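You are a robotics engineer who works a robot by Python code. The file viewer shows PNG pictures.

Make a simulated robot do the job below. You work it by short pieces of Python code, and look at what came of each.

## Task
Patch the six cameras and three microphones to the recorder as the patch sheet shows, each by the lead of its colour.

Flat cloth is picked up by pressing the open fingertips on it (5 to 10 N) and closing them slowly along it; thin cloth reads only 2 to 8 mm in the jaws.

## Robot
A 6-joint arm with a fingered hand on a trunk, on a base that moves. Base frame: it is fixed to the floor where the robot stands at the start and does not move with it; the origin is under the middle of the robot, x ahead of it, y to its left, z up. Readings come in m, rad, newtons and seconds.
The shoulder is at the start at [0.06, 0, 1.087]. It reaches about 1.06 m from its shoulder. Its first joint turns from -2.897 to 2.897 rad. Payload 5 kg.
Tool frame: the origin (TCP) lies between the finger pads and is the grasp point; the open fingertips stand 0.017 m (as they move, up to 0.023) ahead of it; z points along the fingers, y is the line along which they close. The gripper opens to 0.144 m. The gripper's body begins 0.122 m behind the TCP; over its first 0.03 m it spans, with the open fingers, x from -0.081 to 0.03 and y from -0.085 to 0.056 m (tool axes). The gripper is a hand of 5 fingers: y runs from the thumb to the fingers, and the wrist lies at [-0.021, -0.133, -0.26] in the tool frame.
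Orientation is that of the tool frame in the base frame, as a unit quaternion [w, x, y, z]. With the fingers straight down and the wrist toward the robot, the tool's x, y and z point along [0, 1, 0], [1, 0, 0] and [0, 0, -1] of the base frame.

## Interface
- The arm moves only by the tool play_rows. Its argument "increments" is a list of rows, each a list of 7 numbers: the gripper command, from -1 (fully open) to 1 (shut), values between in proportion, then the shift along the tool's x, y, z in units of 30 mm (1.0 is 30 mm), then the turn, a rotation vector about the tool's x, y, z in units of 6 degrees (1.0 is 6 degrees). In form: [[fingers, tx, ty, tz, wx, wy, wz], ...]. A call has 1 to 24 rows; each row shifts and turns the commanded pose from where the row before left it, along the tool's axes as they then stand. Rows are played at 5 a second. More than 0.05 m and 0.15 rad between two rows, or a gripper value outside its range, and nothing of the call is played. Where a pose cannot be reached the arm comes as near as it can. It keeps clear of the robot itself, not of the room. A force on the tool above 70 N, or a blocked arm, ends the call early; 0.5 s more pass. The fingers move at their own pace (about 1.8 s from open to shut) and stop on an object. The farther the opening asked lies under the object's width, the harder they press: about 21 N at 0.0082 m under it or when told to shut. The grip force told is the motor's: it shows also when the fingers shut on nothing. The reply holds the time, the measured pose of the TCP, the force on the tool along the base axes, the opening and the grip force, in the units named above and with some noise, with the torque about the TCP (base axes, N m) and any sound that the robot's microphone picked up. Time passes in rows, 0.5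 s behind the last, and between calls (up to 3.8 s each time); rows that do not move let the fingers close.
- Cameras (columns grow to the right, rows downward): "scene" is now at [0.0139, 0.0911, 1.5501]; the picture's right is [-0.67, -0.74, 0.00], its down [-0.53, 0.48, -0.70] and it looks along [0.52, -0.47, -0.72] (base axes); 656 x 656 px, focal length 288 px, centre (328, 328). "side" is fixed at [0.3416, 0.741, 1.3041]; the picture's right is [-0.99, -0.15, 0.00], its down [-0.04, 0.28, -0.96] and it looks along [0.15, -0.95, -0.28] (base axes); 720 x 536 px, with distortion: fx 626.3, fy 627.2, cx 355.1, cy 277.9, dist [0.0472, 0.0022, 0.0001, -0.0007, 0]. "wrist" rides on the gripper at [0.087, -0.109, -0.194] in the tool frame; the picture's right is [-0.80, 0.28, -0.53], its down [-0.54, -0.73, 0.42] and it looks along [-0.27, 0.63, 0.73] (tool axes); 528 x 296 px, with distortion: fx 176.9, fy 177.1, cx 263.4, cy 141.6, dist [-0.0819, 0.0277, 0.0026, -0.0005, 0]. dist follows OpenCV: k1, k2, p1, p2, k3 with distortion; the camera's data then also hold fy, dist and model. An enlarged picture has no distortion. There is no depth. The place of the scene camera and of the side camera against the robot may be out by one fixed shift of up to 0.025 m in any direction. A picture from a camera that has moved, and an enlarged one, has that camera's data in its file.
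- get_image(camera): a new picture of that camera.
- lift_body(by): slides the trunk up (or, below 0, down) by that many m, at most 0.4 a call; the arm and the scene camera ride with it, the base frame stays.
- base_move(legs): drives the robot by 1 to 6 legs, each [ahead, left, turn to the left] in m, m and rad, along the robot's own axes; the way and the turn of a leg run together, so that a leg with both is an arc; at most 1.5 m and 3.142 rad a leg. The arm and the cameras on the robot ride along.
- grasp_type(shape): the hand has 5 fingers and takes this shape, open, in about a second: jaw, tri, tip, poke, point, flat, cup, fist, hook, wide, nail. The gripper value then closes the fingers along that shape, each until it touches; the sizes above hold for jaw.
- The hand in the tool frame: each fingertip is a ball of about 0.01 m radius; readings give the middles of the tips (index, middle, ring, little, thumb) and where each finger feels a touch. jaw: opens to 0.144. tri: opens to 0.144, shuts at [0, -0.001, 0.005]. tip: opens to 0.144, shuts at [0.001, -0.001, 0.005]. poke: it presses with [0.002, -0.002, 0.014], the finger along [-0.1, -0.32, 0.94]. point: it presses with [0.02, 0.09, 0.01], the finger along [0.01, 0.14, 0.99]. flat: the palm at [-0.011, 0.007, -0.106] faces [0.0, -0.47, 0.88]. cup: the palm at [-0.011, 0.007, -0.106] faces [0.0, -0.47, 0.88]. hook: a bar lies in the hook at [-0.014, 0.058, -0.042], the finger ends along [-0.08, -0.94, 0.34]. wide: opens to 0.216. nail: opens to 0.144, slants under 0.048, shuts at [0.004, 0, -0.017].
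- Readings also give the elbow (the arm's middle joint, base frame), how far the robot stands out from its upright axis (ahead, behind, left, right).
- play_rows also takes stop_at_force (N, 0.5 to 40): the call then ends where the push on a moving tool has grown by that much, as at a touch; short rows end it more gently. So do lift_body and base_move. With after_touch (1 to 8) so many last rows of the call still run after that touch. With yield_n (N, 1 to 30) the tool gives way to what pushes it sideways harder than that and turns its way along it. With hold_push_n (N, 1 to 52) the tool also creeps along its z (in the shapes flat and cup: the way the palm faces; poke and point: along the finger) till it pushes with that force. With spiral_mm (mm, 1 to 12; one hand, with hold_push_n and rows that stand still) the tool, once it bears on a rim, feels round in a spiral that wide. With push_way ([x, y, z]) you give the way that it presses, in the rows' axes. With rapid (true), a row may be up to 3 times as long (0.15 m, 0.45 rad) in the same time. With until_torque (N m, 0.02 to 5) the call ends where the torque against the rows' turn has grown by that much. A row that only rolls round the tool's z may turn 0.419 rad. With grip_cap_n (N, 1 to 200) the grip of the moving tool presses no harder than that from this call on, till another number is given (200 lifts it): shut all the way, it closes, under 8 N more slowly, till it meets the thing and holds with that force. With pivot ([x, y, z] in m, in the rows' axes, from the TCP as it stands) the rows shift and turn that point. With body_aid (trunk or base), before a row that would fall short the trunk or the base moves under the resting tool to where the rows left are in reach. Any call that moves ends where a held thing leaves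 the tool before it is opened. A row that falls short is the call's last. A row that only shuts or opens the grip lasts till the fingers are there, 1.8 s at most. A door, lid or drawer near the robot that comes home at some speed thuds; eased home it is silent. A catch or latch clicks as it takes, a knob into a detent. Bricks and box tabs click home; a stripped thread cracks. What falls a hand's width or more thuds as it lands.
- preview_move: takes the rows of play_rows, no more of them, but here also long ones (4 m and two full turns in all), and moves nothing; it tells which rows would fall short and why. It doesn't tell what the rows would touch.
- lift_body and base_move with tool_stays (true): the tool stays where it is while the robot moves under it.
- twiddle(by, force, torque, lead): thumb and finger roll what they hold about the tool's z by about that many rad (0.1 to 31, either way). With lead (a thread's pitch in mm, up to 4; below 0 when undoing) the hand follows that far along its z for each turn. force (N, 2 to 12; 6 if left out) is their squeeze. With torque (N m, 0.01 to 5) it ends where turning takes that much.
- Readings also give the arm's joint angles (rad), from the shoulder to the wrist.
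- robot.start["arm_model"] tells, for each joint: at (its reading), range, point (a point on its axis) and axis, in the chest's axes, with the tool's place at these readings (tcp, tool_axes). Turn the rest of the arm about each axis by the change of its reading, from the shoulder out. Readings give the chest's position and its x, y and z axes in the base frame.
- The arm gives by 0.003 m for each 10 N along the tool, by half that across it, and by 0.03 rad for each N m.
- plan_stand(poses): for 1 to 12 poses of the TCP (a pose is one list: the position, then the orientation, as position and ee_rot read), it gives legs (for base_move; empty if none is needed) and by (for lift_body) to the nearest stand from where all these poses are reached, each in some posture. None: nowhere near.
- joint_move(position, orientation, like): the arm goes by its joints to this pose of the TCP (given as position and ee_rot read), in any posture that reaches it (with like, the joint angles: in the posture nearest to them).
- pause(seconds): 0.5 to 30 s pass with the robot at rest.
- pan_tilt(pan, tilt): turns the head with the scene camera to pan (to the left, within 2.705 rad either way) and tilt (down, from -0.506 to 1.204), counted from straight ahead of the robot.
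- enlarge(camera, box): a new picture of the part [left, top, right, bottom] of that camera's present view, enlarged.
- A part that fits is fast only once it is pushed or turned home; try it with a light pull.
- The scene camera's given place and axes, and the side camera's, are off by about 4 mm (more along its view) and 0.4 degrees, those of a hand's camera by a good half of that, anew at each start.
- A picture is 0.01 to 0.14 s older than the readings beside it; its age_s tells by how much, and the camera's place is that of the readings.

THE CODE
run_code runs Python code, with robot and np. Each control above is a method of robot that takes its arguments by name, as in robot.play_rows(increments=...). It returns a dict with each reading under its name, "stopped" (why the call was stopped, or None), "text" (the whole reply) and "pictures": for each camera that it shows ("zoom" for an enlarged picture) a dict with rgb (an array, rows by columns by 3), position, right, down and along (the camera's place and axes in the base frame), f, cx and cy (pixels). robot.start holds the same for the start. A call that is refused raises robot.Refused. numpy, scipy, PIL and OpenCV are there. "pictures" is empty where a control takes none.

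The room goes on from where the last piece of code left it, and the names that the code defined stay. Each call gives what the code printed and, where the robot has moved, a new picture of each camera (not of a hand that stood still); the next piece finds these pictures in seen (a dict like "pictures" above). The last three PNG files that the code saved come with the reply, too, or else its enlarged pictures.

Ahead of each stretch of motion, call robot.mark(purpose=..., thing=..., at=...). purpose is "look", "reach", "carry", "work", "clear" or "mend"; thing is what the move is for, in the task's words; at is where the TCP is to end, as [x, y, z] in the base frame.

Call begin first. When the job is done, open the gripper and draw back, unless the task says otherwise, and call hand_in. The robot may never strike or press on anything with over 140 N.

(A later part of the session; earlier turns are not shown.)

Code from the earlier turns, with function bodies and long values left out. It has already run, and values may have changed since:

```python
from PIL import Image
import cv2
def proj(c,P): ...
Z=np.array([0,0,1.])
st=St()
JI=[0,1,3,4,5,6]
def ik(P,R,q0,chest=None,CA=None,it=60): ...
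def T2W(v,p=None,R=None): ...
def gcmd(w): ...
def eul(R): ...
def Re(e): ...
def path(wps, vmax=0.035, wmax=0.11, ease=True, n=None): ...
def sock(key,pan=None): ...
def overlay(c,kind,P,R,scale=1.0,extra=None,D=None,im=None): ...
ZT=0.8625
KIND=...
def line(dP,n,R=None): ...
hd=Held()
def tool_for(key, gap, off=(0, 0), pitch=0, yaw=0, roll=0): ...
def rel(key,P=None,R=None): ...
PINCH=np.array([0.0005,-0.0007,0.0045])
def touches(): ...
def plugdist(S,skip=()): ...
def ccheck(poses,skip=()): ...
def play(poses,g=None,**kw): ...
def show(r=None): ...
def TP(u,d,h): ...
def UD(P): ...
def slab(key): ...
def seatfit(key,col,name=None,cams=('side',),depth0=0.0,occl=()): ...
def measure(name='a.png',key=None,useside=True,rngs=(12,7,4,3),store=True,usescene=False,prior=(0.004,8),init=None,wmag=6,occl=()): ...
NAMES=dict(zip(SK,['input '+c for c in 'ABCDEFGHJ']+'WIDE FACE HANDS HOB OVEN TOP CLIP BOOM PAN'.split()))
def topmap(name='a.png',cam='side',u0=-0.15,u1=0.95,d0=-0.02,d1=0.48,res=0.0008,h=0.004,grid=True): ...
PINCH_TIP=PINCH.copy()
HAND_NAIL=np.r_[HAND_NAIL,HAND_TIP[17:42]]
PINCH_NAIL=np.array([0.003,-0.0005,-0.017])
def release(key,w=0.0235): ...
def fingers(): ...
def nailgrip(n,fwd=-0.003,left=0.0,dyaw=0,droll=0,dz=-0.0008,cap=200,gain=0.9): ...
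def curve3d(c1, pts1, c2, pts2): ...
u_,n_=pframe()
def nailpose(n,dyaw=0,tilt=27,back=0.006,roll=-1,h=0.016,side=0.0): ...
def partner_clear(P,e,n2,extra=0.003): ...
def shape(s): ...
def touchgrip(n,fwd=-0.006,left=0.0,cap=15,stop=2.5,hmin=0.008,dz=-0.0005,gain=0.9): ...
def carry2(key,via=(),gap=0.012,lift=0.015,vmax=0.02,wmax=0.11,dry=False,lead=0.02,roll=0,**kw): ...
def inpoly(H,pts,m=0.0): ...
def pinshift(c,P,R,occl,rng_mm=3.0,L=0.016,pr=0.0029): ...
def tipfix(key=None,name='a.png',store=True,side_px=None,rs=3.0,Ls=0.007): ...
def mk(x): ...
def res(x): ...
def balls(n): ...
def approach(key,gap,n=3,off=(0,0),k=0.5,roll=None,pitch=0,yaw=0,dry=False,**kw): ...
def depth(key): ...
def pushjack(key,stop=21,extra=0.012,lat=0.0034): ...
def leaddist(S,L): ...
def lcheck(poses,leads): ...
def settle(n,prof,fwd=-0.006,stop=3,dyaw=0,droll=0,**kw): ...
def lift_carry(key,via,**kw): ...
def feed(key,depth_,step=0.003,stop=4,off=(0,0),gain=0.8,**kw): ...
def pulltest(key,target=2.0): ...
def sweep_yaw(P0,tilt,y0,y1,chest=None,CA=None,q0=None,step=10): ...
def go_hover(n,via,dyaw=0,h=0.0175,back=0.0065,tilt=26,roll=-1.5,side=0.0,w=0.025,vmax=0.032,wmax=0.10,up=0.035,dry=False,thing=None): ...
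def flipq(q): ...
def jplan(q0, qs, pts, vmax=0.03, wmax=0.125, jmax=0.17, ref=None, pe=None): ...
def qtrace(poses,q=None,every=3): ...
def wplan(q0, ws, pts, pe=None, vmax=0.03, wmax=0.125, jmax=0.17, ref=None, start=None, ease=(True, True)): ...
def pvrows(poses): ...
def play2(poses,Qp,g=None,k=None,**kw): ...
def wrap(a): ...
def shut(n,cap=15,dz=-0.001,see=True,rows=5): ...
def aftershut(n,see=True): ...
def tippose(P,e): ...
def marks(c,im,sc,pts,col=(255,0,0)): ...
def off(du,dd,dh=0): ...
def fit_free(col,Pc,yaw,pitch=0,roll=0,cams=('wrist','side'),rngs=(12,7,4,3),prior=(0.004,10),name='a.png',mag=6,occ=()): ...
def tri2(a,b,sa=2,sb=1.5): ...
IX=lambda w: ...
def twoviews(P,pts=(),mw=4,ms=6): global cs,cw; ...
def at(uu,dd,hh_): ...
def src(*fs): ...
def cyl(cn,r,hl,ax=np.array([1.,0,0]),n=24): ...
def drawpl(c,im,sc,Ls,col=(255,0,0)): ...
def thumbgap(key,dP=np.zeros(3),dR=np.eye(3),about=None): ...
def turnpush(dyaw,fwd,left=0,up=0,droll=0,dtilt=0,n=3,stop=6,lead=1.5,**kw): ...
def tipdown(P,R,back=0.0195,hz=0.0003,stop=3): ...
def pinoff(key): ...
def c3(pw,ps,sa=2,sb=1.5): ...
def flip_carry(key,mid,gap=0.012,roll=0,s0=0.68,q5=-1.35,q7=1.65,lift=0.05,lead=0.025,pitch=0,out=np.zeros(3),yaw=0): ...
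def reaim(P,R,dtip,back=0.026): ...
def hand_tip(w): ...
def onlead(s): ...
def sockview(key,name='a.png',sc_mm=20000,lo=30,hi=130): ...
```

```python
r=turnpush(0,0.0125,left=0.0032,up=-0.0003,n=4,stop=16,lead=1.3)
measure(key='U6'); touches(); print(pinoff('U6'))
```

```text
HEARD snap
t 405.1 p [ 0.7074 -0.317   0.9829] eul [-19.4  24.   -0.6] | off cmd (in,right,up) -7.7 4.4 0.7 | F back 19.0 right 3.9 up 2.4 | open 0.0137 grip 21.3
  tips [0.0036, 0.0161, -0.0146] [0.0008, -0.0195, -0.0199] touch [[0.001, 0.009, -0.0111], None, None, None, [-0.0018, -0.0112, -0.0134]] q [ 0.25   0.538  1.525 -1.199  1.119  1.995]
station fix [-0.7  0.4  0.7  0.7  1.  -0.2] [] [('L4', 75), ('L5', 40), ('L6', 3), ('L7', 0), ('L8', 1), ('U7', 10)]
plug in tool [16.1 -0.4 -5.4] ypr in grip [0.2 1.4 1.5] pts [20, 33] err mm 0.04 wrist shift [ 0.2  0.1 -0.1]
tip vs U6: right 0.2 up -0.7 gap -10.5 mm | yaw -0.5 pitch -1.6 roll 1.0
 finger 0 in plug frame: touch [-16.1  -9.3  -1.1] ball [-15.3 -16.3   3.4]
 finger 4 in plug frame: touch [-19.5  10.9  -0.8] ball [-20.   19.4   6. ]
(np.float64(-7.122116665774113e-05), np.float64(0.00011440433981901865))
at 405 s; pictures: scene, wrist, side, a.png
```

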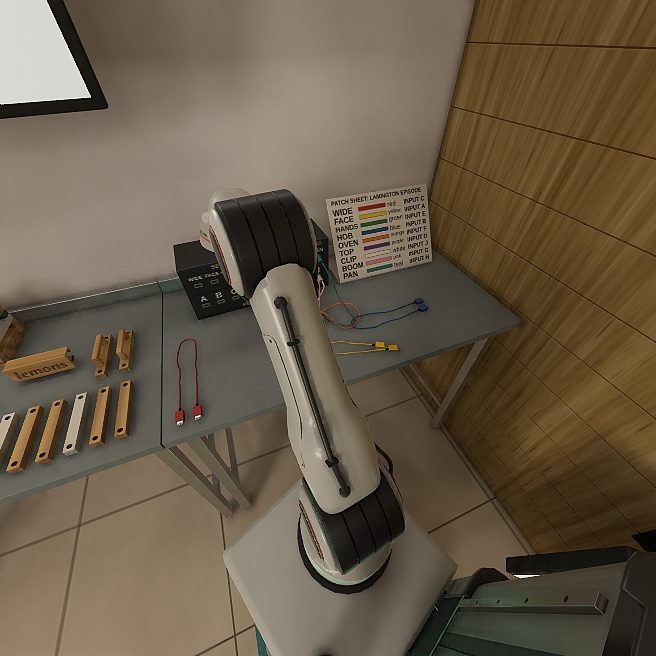

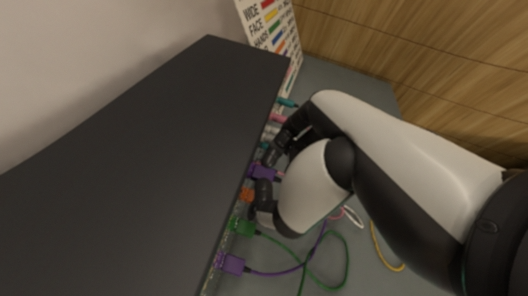

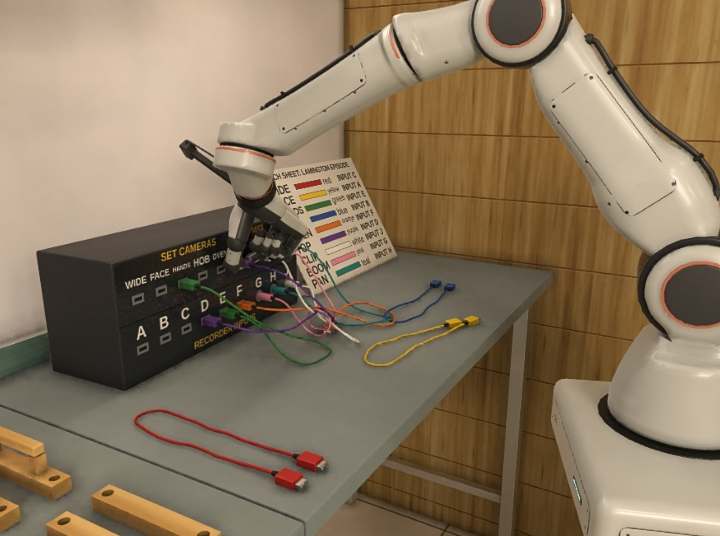

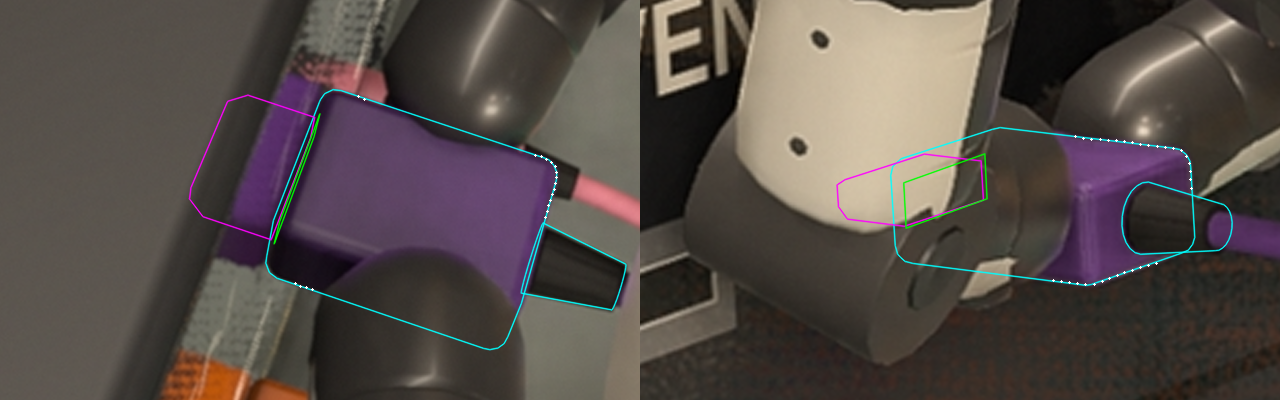

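```python
def pull2(key,target=1.8,right=0.003,up=0.0002):
    f=np.array(st.r.get('mean force',st.r['ft_force'])); fb=-f@n_
    robot.mark(purpose='work',thing='light pull on the plug in '+NAMES[key],at=list(st.p))
    poses=line(-n_*(fb+target)/1800+u_*right+Z*up,3); poses+=[poses[-1]]*2; r=play(poses); show(); return r
r=pull2('U6',right=0.0032)
P,R=measure(key='U6',store=False)
if rel('U6',P,R)[2]<-0.0092:
    release('U6',0.0235); show(); e0=eul(st.cR)
    poses=path([(st.cp+Z*0.018-n_*0.005,e0),(TP(0.285,0.085,0.165),[-17,23,-1]),(TP(0.35,0.19,0.165),[-5,21,-3])],vmax=0.028); ccheck(poses,skip=('U6',)); r=play(poses); show()
    seatfit('U6','purple','c.png')
    twoviews(TP(0.40,0.16,0.025),mw=3,ms=4.5)
```

```text
t 406.1 p [ 0.7054 -0.3163  0.984 ] eul [-18.9  23.9  -0.7] | off cmd (in,right,up) 1.7 1.2 1.6 | F back -5.6 right 1.1 up 0.5 | open 0.0128 grip 21.2
  tips [0.0036, 0.0161, -0.0146] [0.0032, -0.0205, -0.0181] touch [[0.0028, 0.0083, -0.0142], None, None, None, [0.0009, -0.011, -0.0155]] q [ 0.251  0.517  1.553 -1.203  1.105  2.004]
station fix [ 0.7  0.3 -0.1  0.9 -1.3  0.1] [] [('L4', 74), ('L5', 35), ('L6', 0), ('L7', 0), ('L8', 0), ('U7', 13)]
plug in tool [17.3 -0.6 -3.8] ypr in grip [-1.3  2.5  1.7] pts [20, 35] err mm 0.05 wrist shift [ 0.2  0.1 -0.1]
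tip vs U6: right -0.0 up -0.3 gap -10.1 mm | yaw -1.5 pitch -0.6 roll 0.9
tip vs U6: right -0.0 up -0.3 gap -10.1 mm | yaw -1.5 pitch -0.6 roll 0.9
t 408.4 p [ 0.7057 -0.3167  0.9843] eul [-19.   23.9  -0.7] | off cmd (in,right,up) 2.1 1.5 1.9 | F back -0.7 right -0.1 up -0.0 | open 0.0247 grip 0.1
  tips [0.0041, 0.0225, -0.0163] [0.0026, -0.0232, -0.0183] touch None q [ 0.251  0.522  1.546 -1.201  1.11   1.998]
rows 10, box 12 mm (row 0, ball 0), plugs 14 mm (row 0, ball 12), table 140, joint step 0.09, ik err 0.0000, q [ 0.44 -0.03  0.    2.17 -1.18  0.77  1.85]
t 411.1 p [ 0.5147 -0.3244  1.0262] eul [-5.2 21.5 -2.9] | off cmd (in,right,up) -1.8 0.2 1.5 | F back 0.6 right -0.2 up -0.7 | open 0.0239 grip 0.1
  tips [0.0043, 0.0219, -0.0159] [0.0026, -0.0232, -0.0183] touch None q [ 0.443 -0.035  2.175 -1.178  0.759  1.861]
U6 purple gap to panel 0.1 mm, right 0.0 up 0.1, yaw -0.2 pitch 0.8 roll 0.9 [86]
at 411 s; pictures: scene, wrist, side, c.png, a.png, b.png
```

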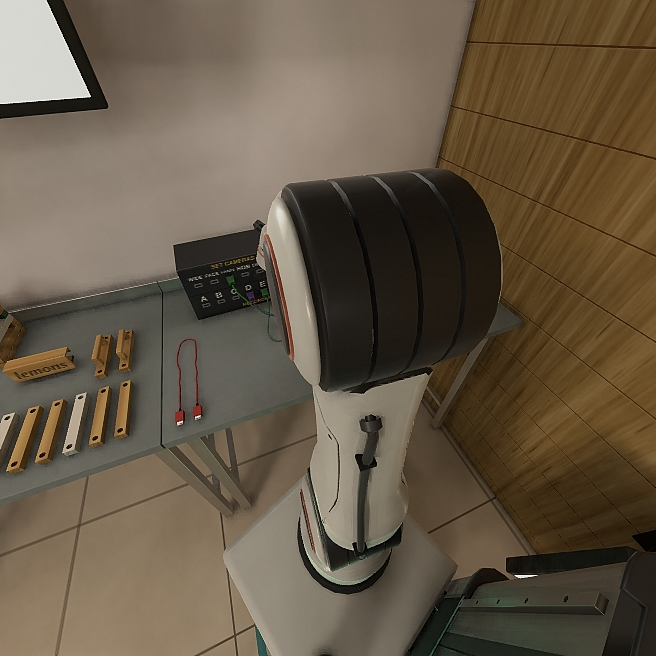

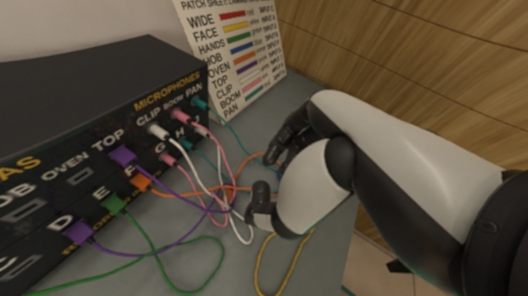

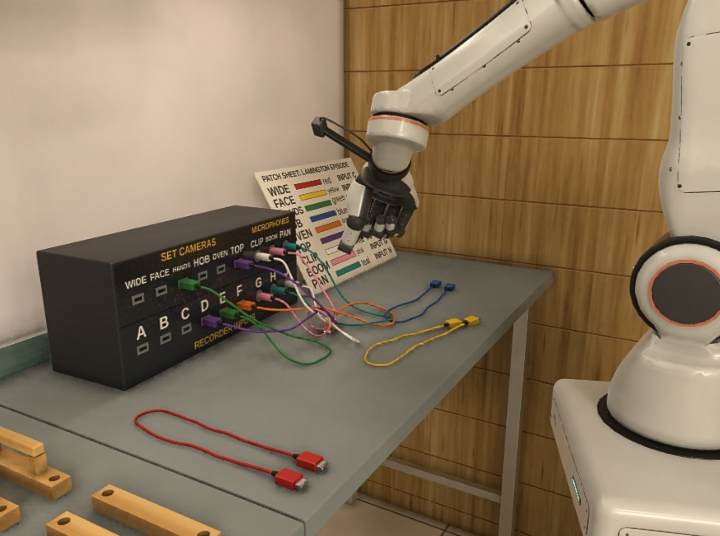

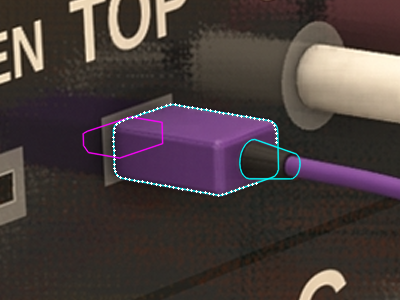

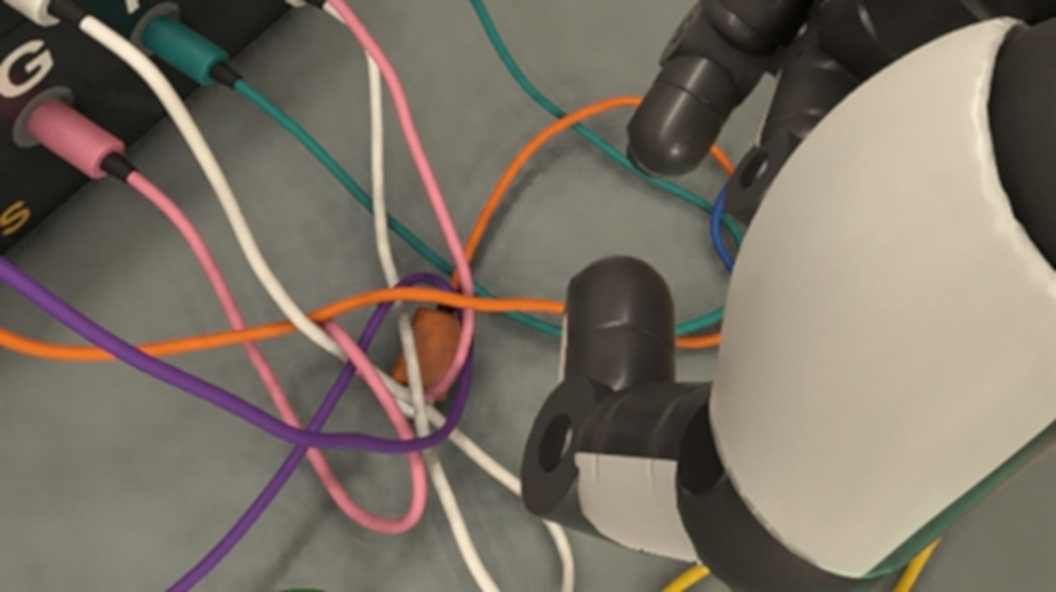

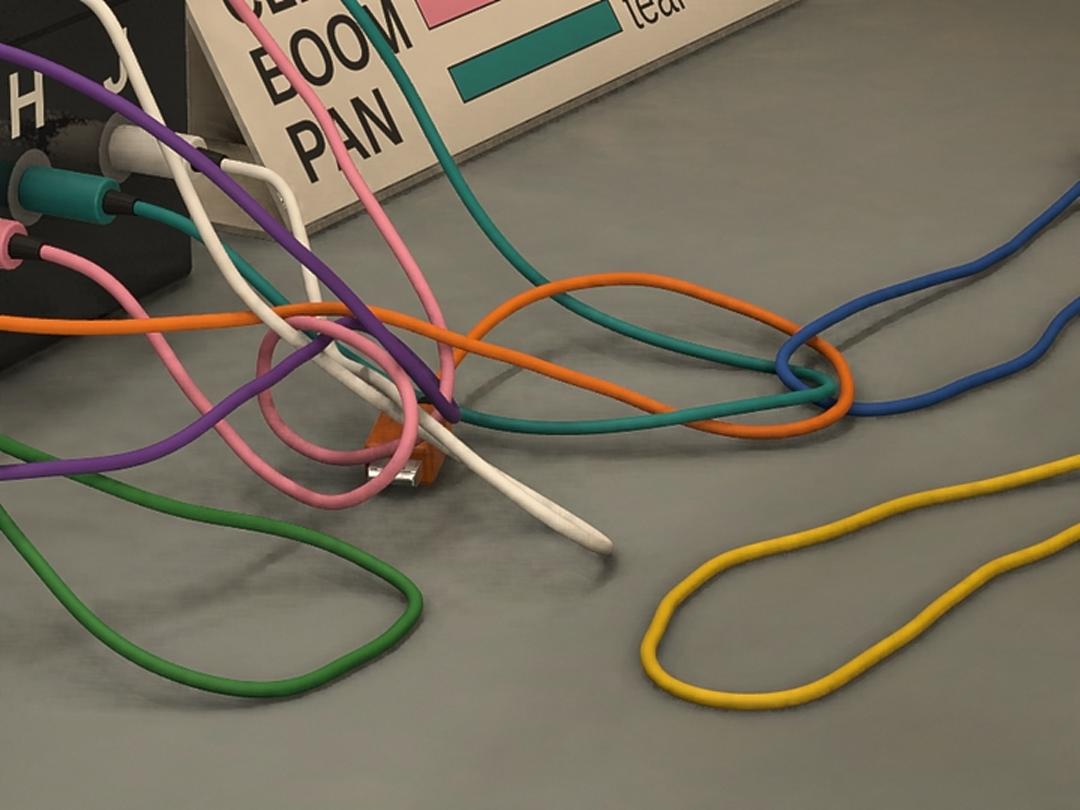

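```python
print('orange arch'); OA=c3([(456,278),(472,245),(495,200),(525,155),(565,122),(605,103),(635,100)],[(455,365),(475,335),(510,305),(560,285),(620,278),(680,285),(740,305),(800,335),(838,365),(847,395)])
print('teal U9'); TU=c3([(478,3),(497,45),(525,85),(570,120),(620,157),(700,200),(735,228)],[(352,3),(390,65),(425,125),(460,190),(505,250),(560,297),(630,333),(720,357),(790,372),(828,385)])
print('teal H'); TH=c3([(240,85),(300,135),(360,195),(420,245),(500,310),(550,330),(690,328)],[(138,208),(185,225),(240,270),(290,312),(350,355),(420,395),(480,420),(560,428),(660,422),(760,405),(825,392)])
print('pink U8'); PU=c3([(335,3),(385,70),(420,160),(455,250),(468,310),(458,370)],[(235,3),(280,60),(320,110),(355,180),(400,255),(435,310),(447,370),(440,410)])
print('orange F'); OF=c3([(5,338),(80,353),(200,343),(300,325),(400,295),(480,303),(560,307)],[(0,322),(120,326),(250,318),(330,308),(400,320),(480,347),(570,378),(660,410)])
print('purple U6'); PU6=c3([(5,268),(100,340),(200,388),(300,435),(400,445),(455,415)],[(0,52),(80,85),(160,132),(240,198),(320,272),(390,345),(455,410)])
g=tri2((428,350),(405,440)); print(UD(g))
topmap('c.png',u0=0.2,u1=0.9,d1=0.42,res=0.0005)
```

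```text
orange arch
[0.388 0.14  0.022] 8.4
[0.404 0.134 0.016] 3.6
[0.425 0.128 0.015] 0.1
[0.448 0.127 0.018] 0.1
[0.471 0.132 0.02 ] 0.0
[0.491 0.14  0.018] 0.3
[0.503 0.149 0.015] 0.0
teal U9
[0.456 0.091 0.079] 0.0
[0.455 0.102 0.063] 0.0
[0.462 0.114 0.04 ] 0.0
[0.476 0.132 0.016] 0.0
[0.479 0.157 0.006] 0.4
[0.485 0.196 0.001] 0.1
[0.483 0.214 0.001] 0.0
teal H
[0.388 0.038 0.054] 0.2
[0.389 0.064 0.045] 0.1
[0.39  0.09  0.029] 0.1
[0.392 0.116 0.016] 0.1
[0.392 0.154 0.007] 0.0
[0.396 0.174 0.007] 0.2
[0.425 0.218 0.011] 0.0
pink U8
[0.401 0.07  0.112] 0.1
[0.402 0.089 0.092] 0.1
[0.394 0.111 0.069] 0.1
[0.382 0.136 0.049] 0.0
[0.374 0.149 0.034] 0.0
[0.359 0.157 0.022] 0.0
orange F
[0.284 0.055 0.055] 11.5
[0.291 0.068 0.053] 0.3
[0.312 0.092 0.05 ] 0.4
[0.333 0.112 0.049] 0.2
[0.36  0.13  0.045] 0.1
[0.377 0.151 0.036] 0.2
[0.399 0.174 0.022] 0.0
purple U6
[0.281 0.075 0.13 ] 0.1
[0.282 0.1   0.123] 0.2
[0.289 0.121 0.109] 0.0
[0.298 0.143 0.088] 0.1
[0.319 0.161 0.057] 0.1
[0.343 0.166 0.033] 0.2
[0.3641 0.1418 0.0081]
at 411 s; pictures: c.png
```

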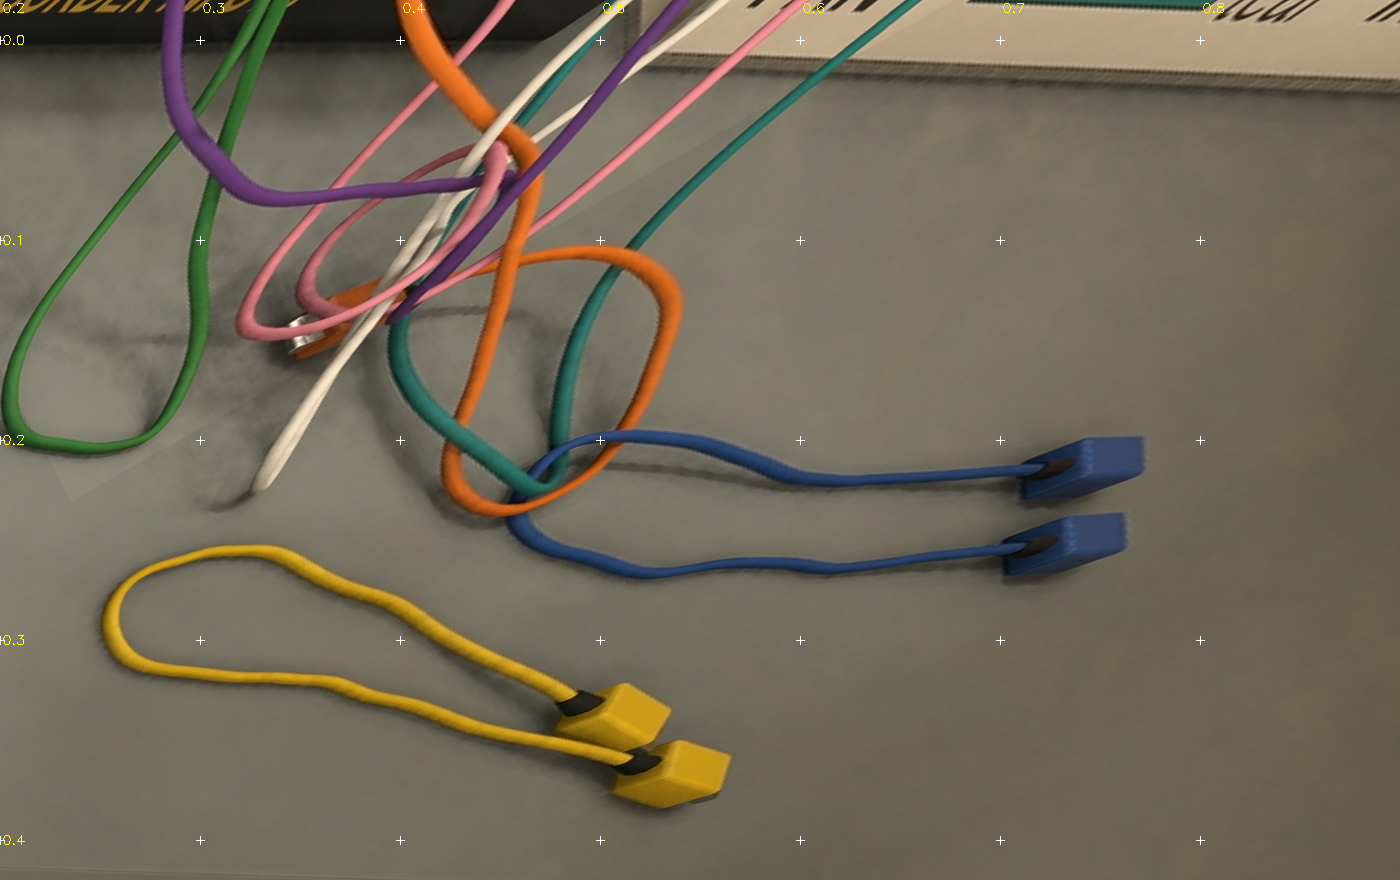

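```python
print('white J'); WJ=c3([(372,60),(377,150),(380,230),(392,280),(410,360)],[(225,165),(265,175),(295,205),(308,260),(315,310),(350,360),(400,395),(450,440)])
WJ=[TP(0.436,0.04,0.055)]+WJ; TUf=[TP(0.436,0.04,0.135),TP(0.445,0.068,0.12)]+TU; PUf=[TP(0.388,0.04,0.135)]+PU
def hand_nail(w):
    H=HAND_NAIL.copy(); dw=(0.020-w)/2; H[:7,1]+=dw*np.array([1,1,1,1,.8,.6,.3]); H[10:15,1]-=dw*np.array([1,1,1,.8,.5]); return H
for nm,H,pn in (('nail',hand_nail(0.012),PINCH_NAIL),('tip',hand_tip(0.012),PINCH_TIP)):
  for G in (TP(0.42,0.129,0.015),TP(0.435,0.1275,0.0165),TP(0.45,0.127,0.018)):
    best=[]
    for y in (25,35,45,55,70):
        for tl in (-10,0,10,20,30):
            for ro in (-30,-20,-10,0):
                R=Re([y,tl,ro]); P=G-R@pn; S=np.c_[P+H[:,:3]@R.T,H[:,3]]; tb=(S[:,2]-S[:,3]).min()-ZT
                if tb<(0.002 if nm=='nail' else 0): continue
                c=[leaddist(S,L).min() for L in (TUf,PUf,WJ,OF,TH)]
                best.append((min(c),y,tl,ro,np.round(np.array(c)*1000).astype(int).tolist(),round(tb*1000),round(plugdist(S).min()*1000),P,R))
    best.sort(key=lambda b:-b[0]); print(nm,UD(G).round(3))
    for b in best[:4]:
        q,err=ik(b[-2],b[-1],[0.9,0.4,0,2.0,-1.0,-0.4,1.4]); print('   ',b[1:-2],q[JI].round(2),round(err,4))
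```

```text
white J
[0.428 0.065 0.051] 0.1
[0.402 0.087 0.041] 0.0
[0.382 0.106 0.031] 0.0
[0.37  0.12  0.028] 0.0
[0.35  0.143 0.03 ] 0.1
nail [0.42  0.129 0.015]
    (55, 0, -10, [-2, 7, 3, -2, -2], 3, 23) [ 0.78  0.44  2.04 -0.63 -0.22  0.62] 0.0
    (55, 10, -10, [-4, 20, 7, -2, -2], 3, 26) [ 0.85  0.47  2.01 -1.07 -0.37  1.19] 0.0
    (55, 10, 0, [-4, 20, 0, -3, 5], 5, 17) [ 0.84  0.5   1.87 -1.98 -0.37  2.1 ] 0.0
    (70, 10, -10, [-5, 11, 0, 9, 6], 3, 22) [ 0.92  0.54  1.9  -1.45 -0.6   1.46] 0.0
nail [0.435 0.127 0.016]
    (70, -10, -10, [-4, -2, 0, 22, 19], 4, 21) [ 0.82  0.46  2.   -1.   -0.3   0.69] 0.0
    (35, 20, -10, [-4, 28, 40, -2, 2], 4, 53) [ 0.83  0.46  2.08 -0.4  -0.34  0.9 ] 0.0
    (35, 30, -10, [-5, 29, 44, -2, 2], 4, 60) [ 0.9   0.5   2.08 -0.61 -0.52  1.26] 0.0
    (35, 10, -10, [-5, 27, 35, -2, 2], 4, 45) [ 0.75  0.44  2.06  0.23 -0.22  0.15] 0.0
nail [0.45  0.127 0.018]
    (25, 10, 0, [3, 32, 50, 9, 17], 8, 62) [ 0.76  0.47  1.92 -0.82  0.16  1.14] 0.0
    (25, 20, 0, [3, 34, 51, 9, 17], 8, 69) [ 0.83  0.47  1.97 -1.4  -0.09  1.9 ] 0.0001
    (25, 0, 0, [3, 28, 48, 9, 17], 8, 54) [ 0.68  0.49  1.86 -1.04  0.38  1.19] 0.0
    (25, 30, 0, [3, 35, 52, 10, 17], 8, 72) [ 0.9   0.49  2.   -1.04 -0.33  1.7 ] 0.0
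tip [0.42  0.129 0.015]
    (55, 0, 0, [-3, 7, 2, 10, 11], 1, 22) [ 0.76  0.43  1.89 -2.62 -0.23  2.62] 0.0
    (45, -10, 0, [-3, -2, 0, 4, 9], 1, 21) [ 0.62  0.43  1.89 -0.99  0.35  0.82] 0.0
    (70, 10, 0, [-4, 10, 0, 18, 15], 1, 22) [ 0.89  0.53  1.76 -2.02 -0.64  2.06] 0.0
    (45, 30, 0, [-5, 27, 27, 12, 5], 0, 41) [ 0.97  0.52  1.89 -1.56 -0.62  2.07] 0.0
tip [0.435 0.127 0.016]
    (55, 30, 0, [3, 44, 29, 28, 23], 2, 38) [ 1.02  0.61  1.74 -1.7  -0.81  2.17] 0.0
    (45, 20, 0, [0, 36, 31, 23, 21], 2, 41) [ 0.91  0.48  1.88 -1.82 -0.44  2.17] 0.0001
    (45, 30, 0, [-1, 40, 36, 25, 20], 2, 48) [ 0.99  0.54  1.86 -1.59 -0.64  2.1 ] 0.0
    (70, 30, 0, [-1, 47, 16, 32, 28], 2, 25) [ 1.03  0.73  1.53 -1.8  -1.08  2.24] 0.0
tip [0.45  0.127 0.018]
    (70, 30, 0, [4, 60, 29, 44, 43], 3, 34) [ 1.05  0.75  1.49 -1.82 -1.11  2.26] 0.0001
    (70, 20, 0, [3, 52, 23, 45, 44], 3, 29) [ 1.    0.65  1.59 -1.93 -0.9   2.16] 0.0
    (55, 30, 0, [2, 57, 40, 41, 38], 3, 48) [ 1.04  0.63  1.7  -1.73 -0.83  2.2 ] 0.0
    (55, 10, 0, [1, 50, 29, 38, 40], 4, 35) [ 0.89  0.5   1.8  -2.11 -0.45  2.24] 0.0001
at 411 s; pictures: none, as the robot has not moved
```

```python
G=TP(0.502,0.149,0.0155); eL=[0,16,-2]; RL=Re(eL)
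def pinpose(P,e): return np.array(P)-Re(e)@PINCH,e
poses=path([pinpose(TP(0.44,0.19,0.135),[-2,18,-2]),pinpose(G+Z*0.06-n_*0.008,eL),pinpose(G+Z*0.021,eL)],vmax=0.028,wmax=0.1)
ccheck(poses); _=qtrace(poses,every=2); lcheck(poses,[TUf,PUf,OF,OA]); t=pvrows(poses); print(t)
if 'every row' in t:
    robot.mark(purpose='reach',thing='orange lead, to draw its loose plug out from under the other leads',at=list(pinpose(G,eL)[0]))
    r=play(poses,gcmd(0.013)); show()
    twoviews(G,pts=[G],mw=4,ms=6); print([UD(T2W(st.r['fingertips'][i])).round(4) for i in (0,4)],UD(G))
```

```text
rows 11, box 140 mm (row 10, ball 10), plugs 114 mm (row 10, ball 0), table 26, joint step 0.13, ik err 0.0000, q [ 0.76  0.43  0.    1.96 -1.41  0.38  2.01]
0 [0.36  0.191 0.161] [-5. 21. -3.] [ 0.46 -0.02  2.17 -1.17  0.74  1.84]
2 [0.402 0.194 0.142] [-3. 19. -2.] [ 0.58  0.02  2.16 -1.13  0.62  1.77]
4 [0.445 0.186 0.114] [-2. 18. -2.] [ 0.68  0.12  2.11 -1.13  0.51  1.73]
6 [0.485 0.167 0.086] [-1. 17. -2.] [ 0.74  0.25  2.02 -1.14  0.44  1.71]
8 [0.503 0.152 0.042] [ 0. 16. -2.] [ 0.77  0.38  1.97 -1.29  0.39  1.87]
10 [0.502 0.147 0.019] [ 0. 16. -2.] [ 0.76  0.43  1.96 -1.41  0.38  2.01]
10 [0.502 0.147 0.019] [ 0. 16. -2.] [ 0.76  0.43  1.96 -1.41  0.38  2.01]
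leads [[133, 123, 135, 152], [126, 116, 130, 145], [117, 111, 120, 137], [107, 104, 110, 125], [94, 95, 101, 110], [83, 88, 92, 93], [72, 82, 83, 77], [58, 76, 73, 59], [38, 68, 57, 34], [21, 65, 48, 18], [15, 65, 45, 12]]
every row is in reach
t 413.7 p [ 0.5067 -0.4846  0.8787] eul [-0.1 16.4 -2. ] | off cmd (in,right,up) -0.3 1.8 -0.3 | F back -0.5 right -1.6 up 0.5 | open 0.0123 grip 0.0
  tips [0.0053, 0.0167, -0.016] [0.003, -0.0174, -0.0168] touch None q [ 0.768  0.429  1.962 -1.428  0.365  2.03 ]
[array([0.5194, 0.1416, 0.0364]), array([0.4878, 0.1547, 0.0354])] [0.502  0.149  0.0155]
at 414 s; pictures: scene, wrist, side, a.png, b.png
```

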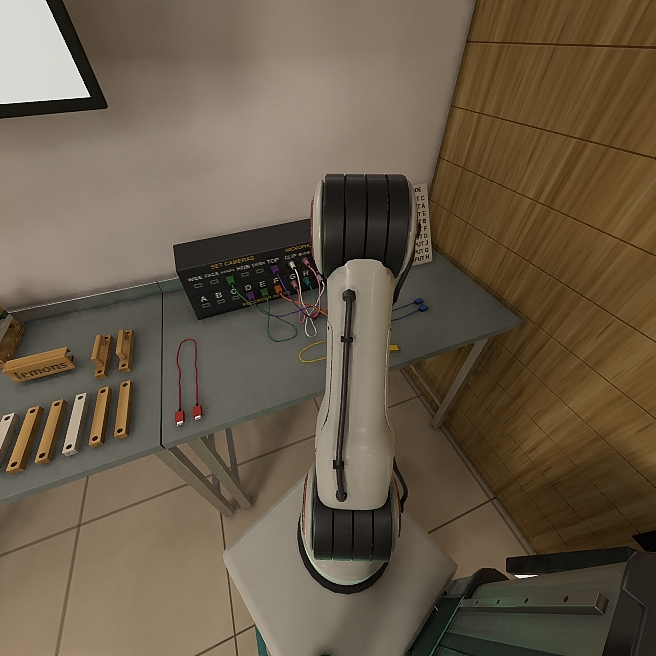

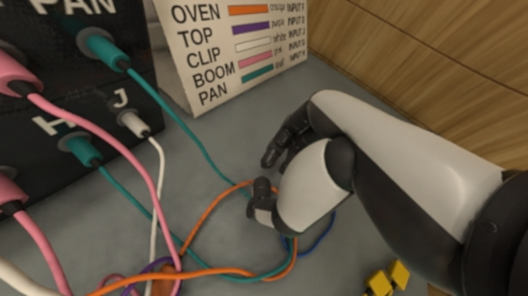

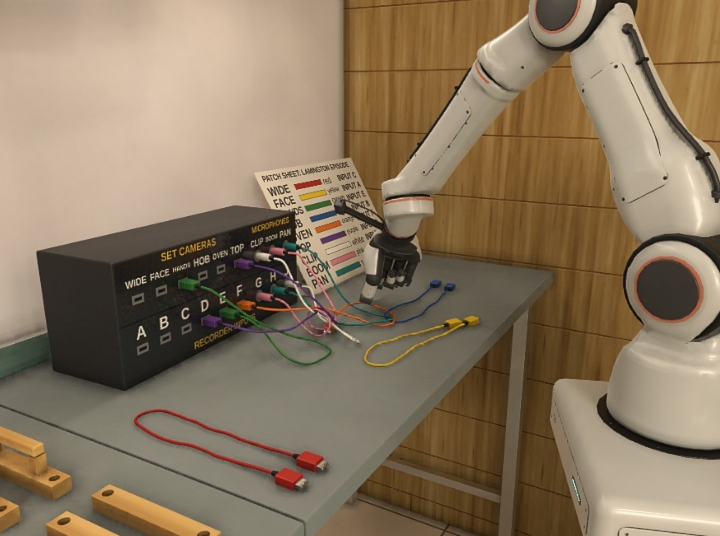

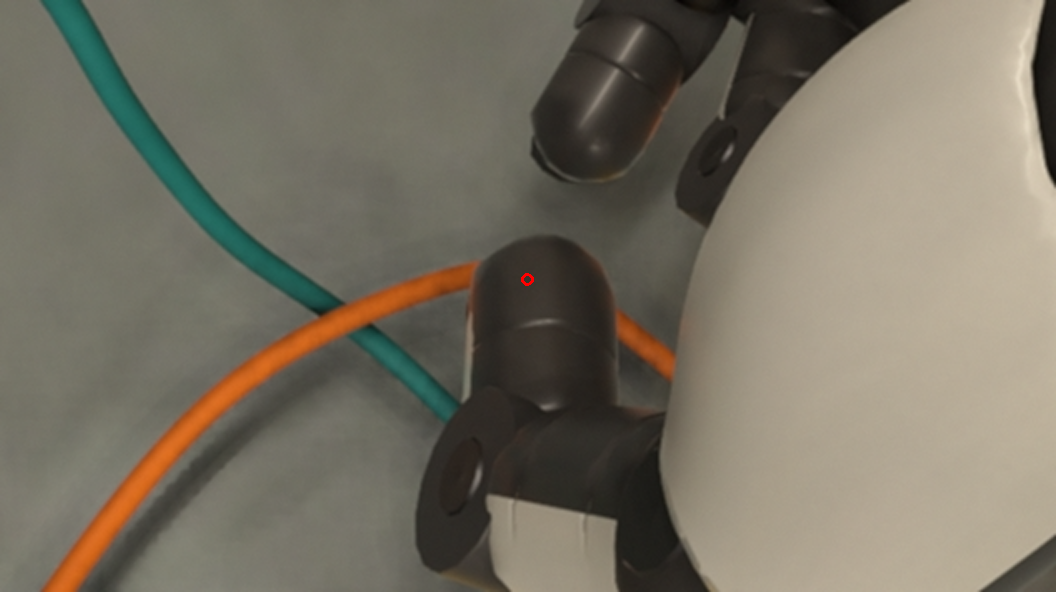

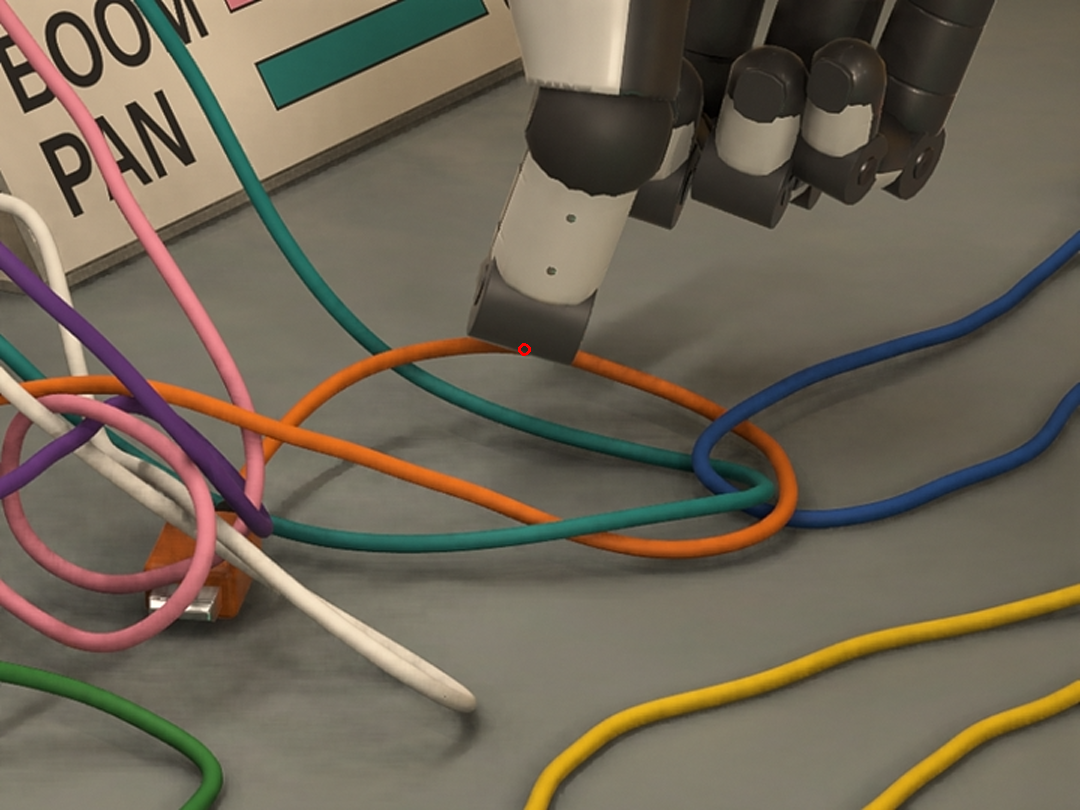

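```python
OA2=c3([(60,580),(170,450),(260,365),(370,308),(465,275),(625,328),(668,365)],[(265,450),(310,405),(360,372),(420,351),(470,346),(530,349),(585,361),(650,385),(720,412),(770,445)])
Gc=TP(0.5025,0.149,0.0145)
T=np.array(st.r['fingertips'])[[0,4]].mean(0); d=Gc-T2W(T); dz=Z*d[2]; dh=d-dz
poses=[(st.cp+dh*a+dz*b,st.cR) for a,b in ((0.6,0.3),(1,0.65),(1,0.9),(1,1.0))]
r=play(poses,stop_at_force=3); show()
twoviews(G,pts=[G],mw=4,ms=6); print([UD(T2W(st.r['fingertips'][i])).round(4) for i in (0,4)],UD(G))
```

```text
[0.423 0.126 0.012] 0.0
[0.444 0.125 0.016] 0.1
[0.461 0.126 0.017] 0.2
[0.478 0.133 0.019] 0.0
[0.494 0.141 0.017] 0.0
[0.509 0.167 0.011] 0.1
[0.51  0.177 0.009] 0.0
t 415.0 p [ 0.507  -0.4833  0.8571] eul [-0.1 16.4 -2. ] | off cmd (in,right,up) 0.4 1.6 -0.5 | F back 0.3 right -0.3 up 0.1 | open 0.0123 grip 0.2
  tips [0.0053, 0.0167, -0.016] [0.003, -0.0174, -0.0168] touch None q [ 0.766  0.469  1.967 -1.559  0.358  2.175]
[array([0.5181, 0.1418, 0.0148]), array([0.4865, 0.1548, 0.0138])] [0.502  0.149  0.0155]
at 415 s; pictures: scene, wrist, side, a.png, b.png
```

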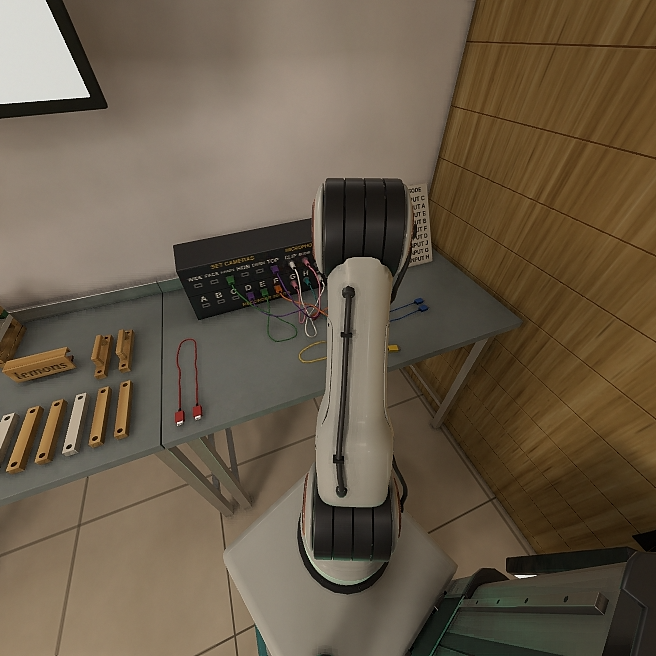

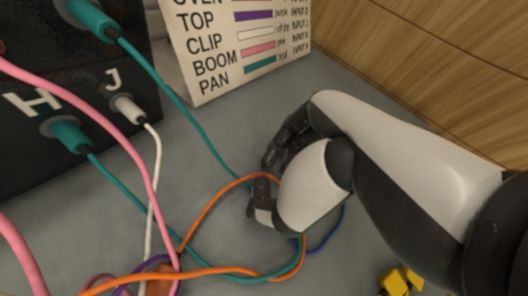

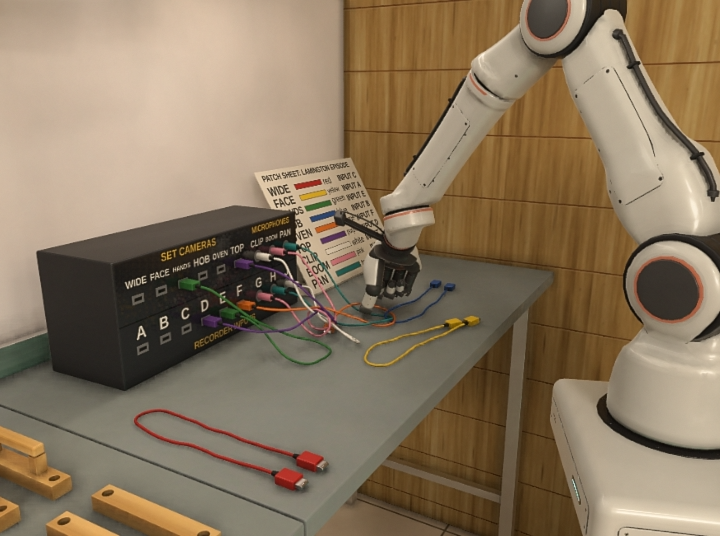

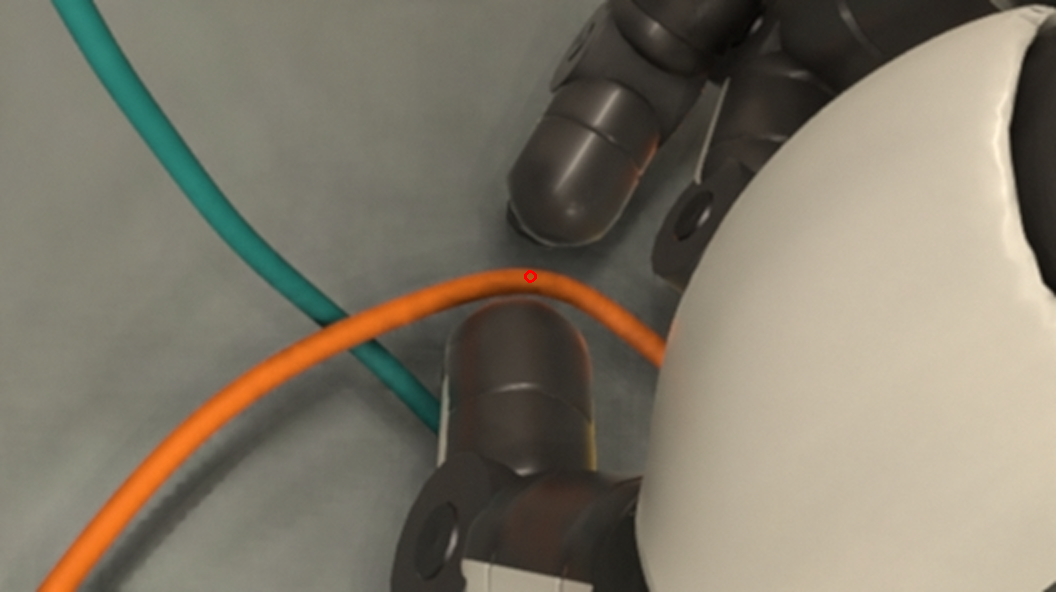

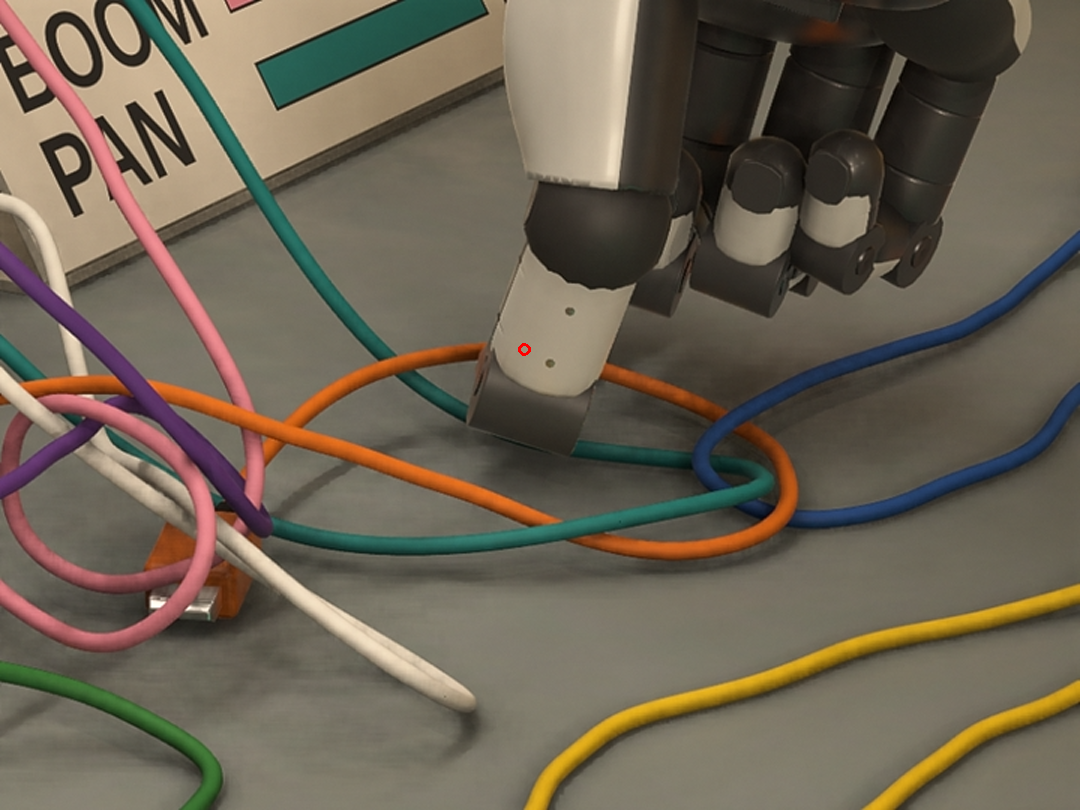

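```python
r=play([(st.cp-Z*0.0008,st.cR)]*3,1,grip_cap_n=8); show()
poses=path([pinpose(TP(0.525,0.15,0.03),[0,16,0]),pinpose(TP(0.555,0.16,0.055),[-3,18,3])],vmax=0.014,wmax=0.08); ccheck(poses)
robot.mark(purpose='carry',thing='orange lead, loose plug out onto the free table',at=list(pinpose(TP(0.59,0.22,0.03),[-50,18,0])[0]))
r=play(poses,1); show(); twoviews(TP(0.46,0.145,0.025),mw=2.8,ms=5)
```

```text
t 416.5 p [ 0.5068 -0.4838  0.8569] eul [-0.1 16.3 -2. ] | off cmd (in,right,up) 0.4 2.2 0.1 | F back 0.0 right 0.1 up 0.4 | open 0.0002 grip 7.8
  tips [0.0043, 0.008, -0.0145] [0.0037, -0.011, -0.0171] touch None q [ 0.764  0.471  1.969 -1.566  0.36   2.182]
rows 7, box 139 mm (row 0, ball 42), plugs 120 mm (row 0, ball 1), table 7, joint step 0.17, ik err 0.0001, q [ 0.89  0.43  0.    1.87 -0.84  0.31  1.43]
t 418.4 p [ 0.4797 -0.5294  0.8974] eul [-2.9 18.2  3. ] | off cmd (in,right,up) -0.4 1.5 -0.2 | F back 0.6 right 0.6 up -4.0 | open 0.0002 grip 7.7
  tips [0.0043, 0.008, -0.0145] [0.0037, -0.011, -0.0171] touch None q [ 0.899  0.438  1.864 -0.82   0.304  1.412]
at 419 s; pictures: scene, wrist, side, a.png, b.png
```

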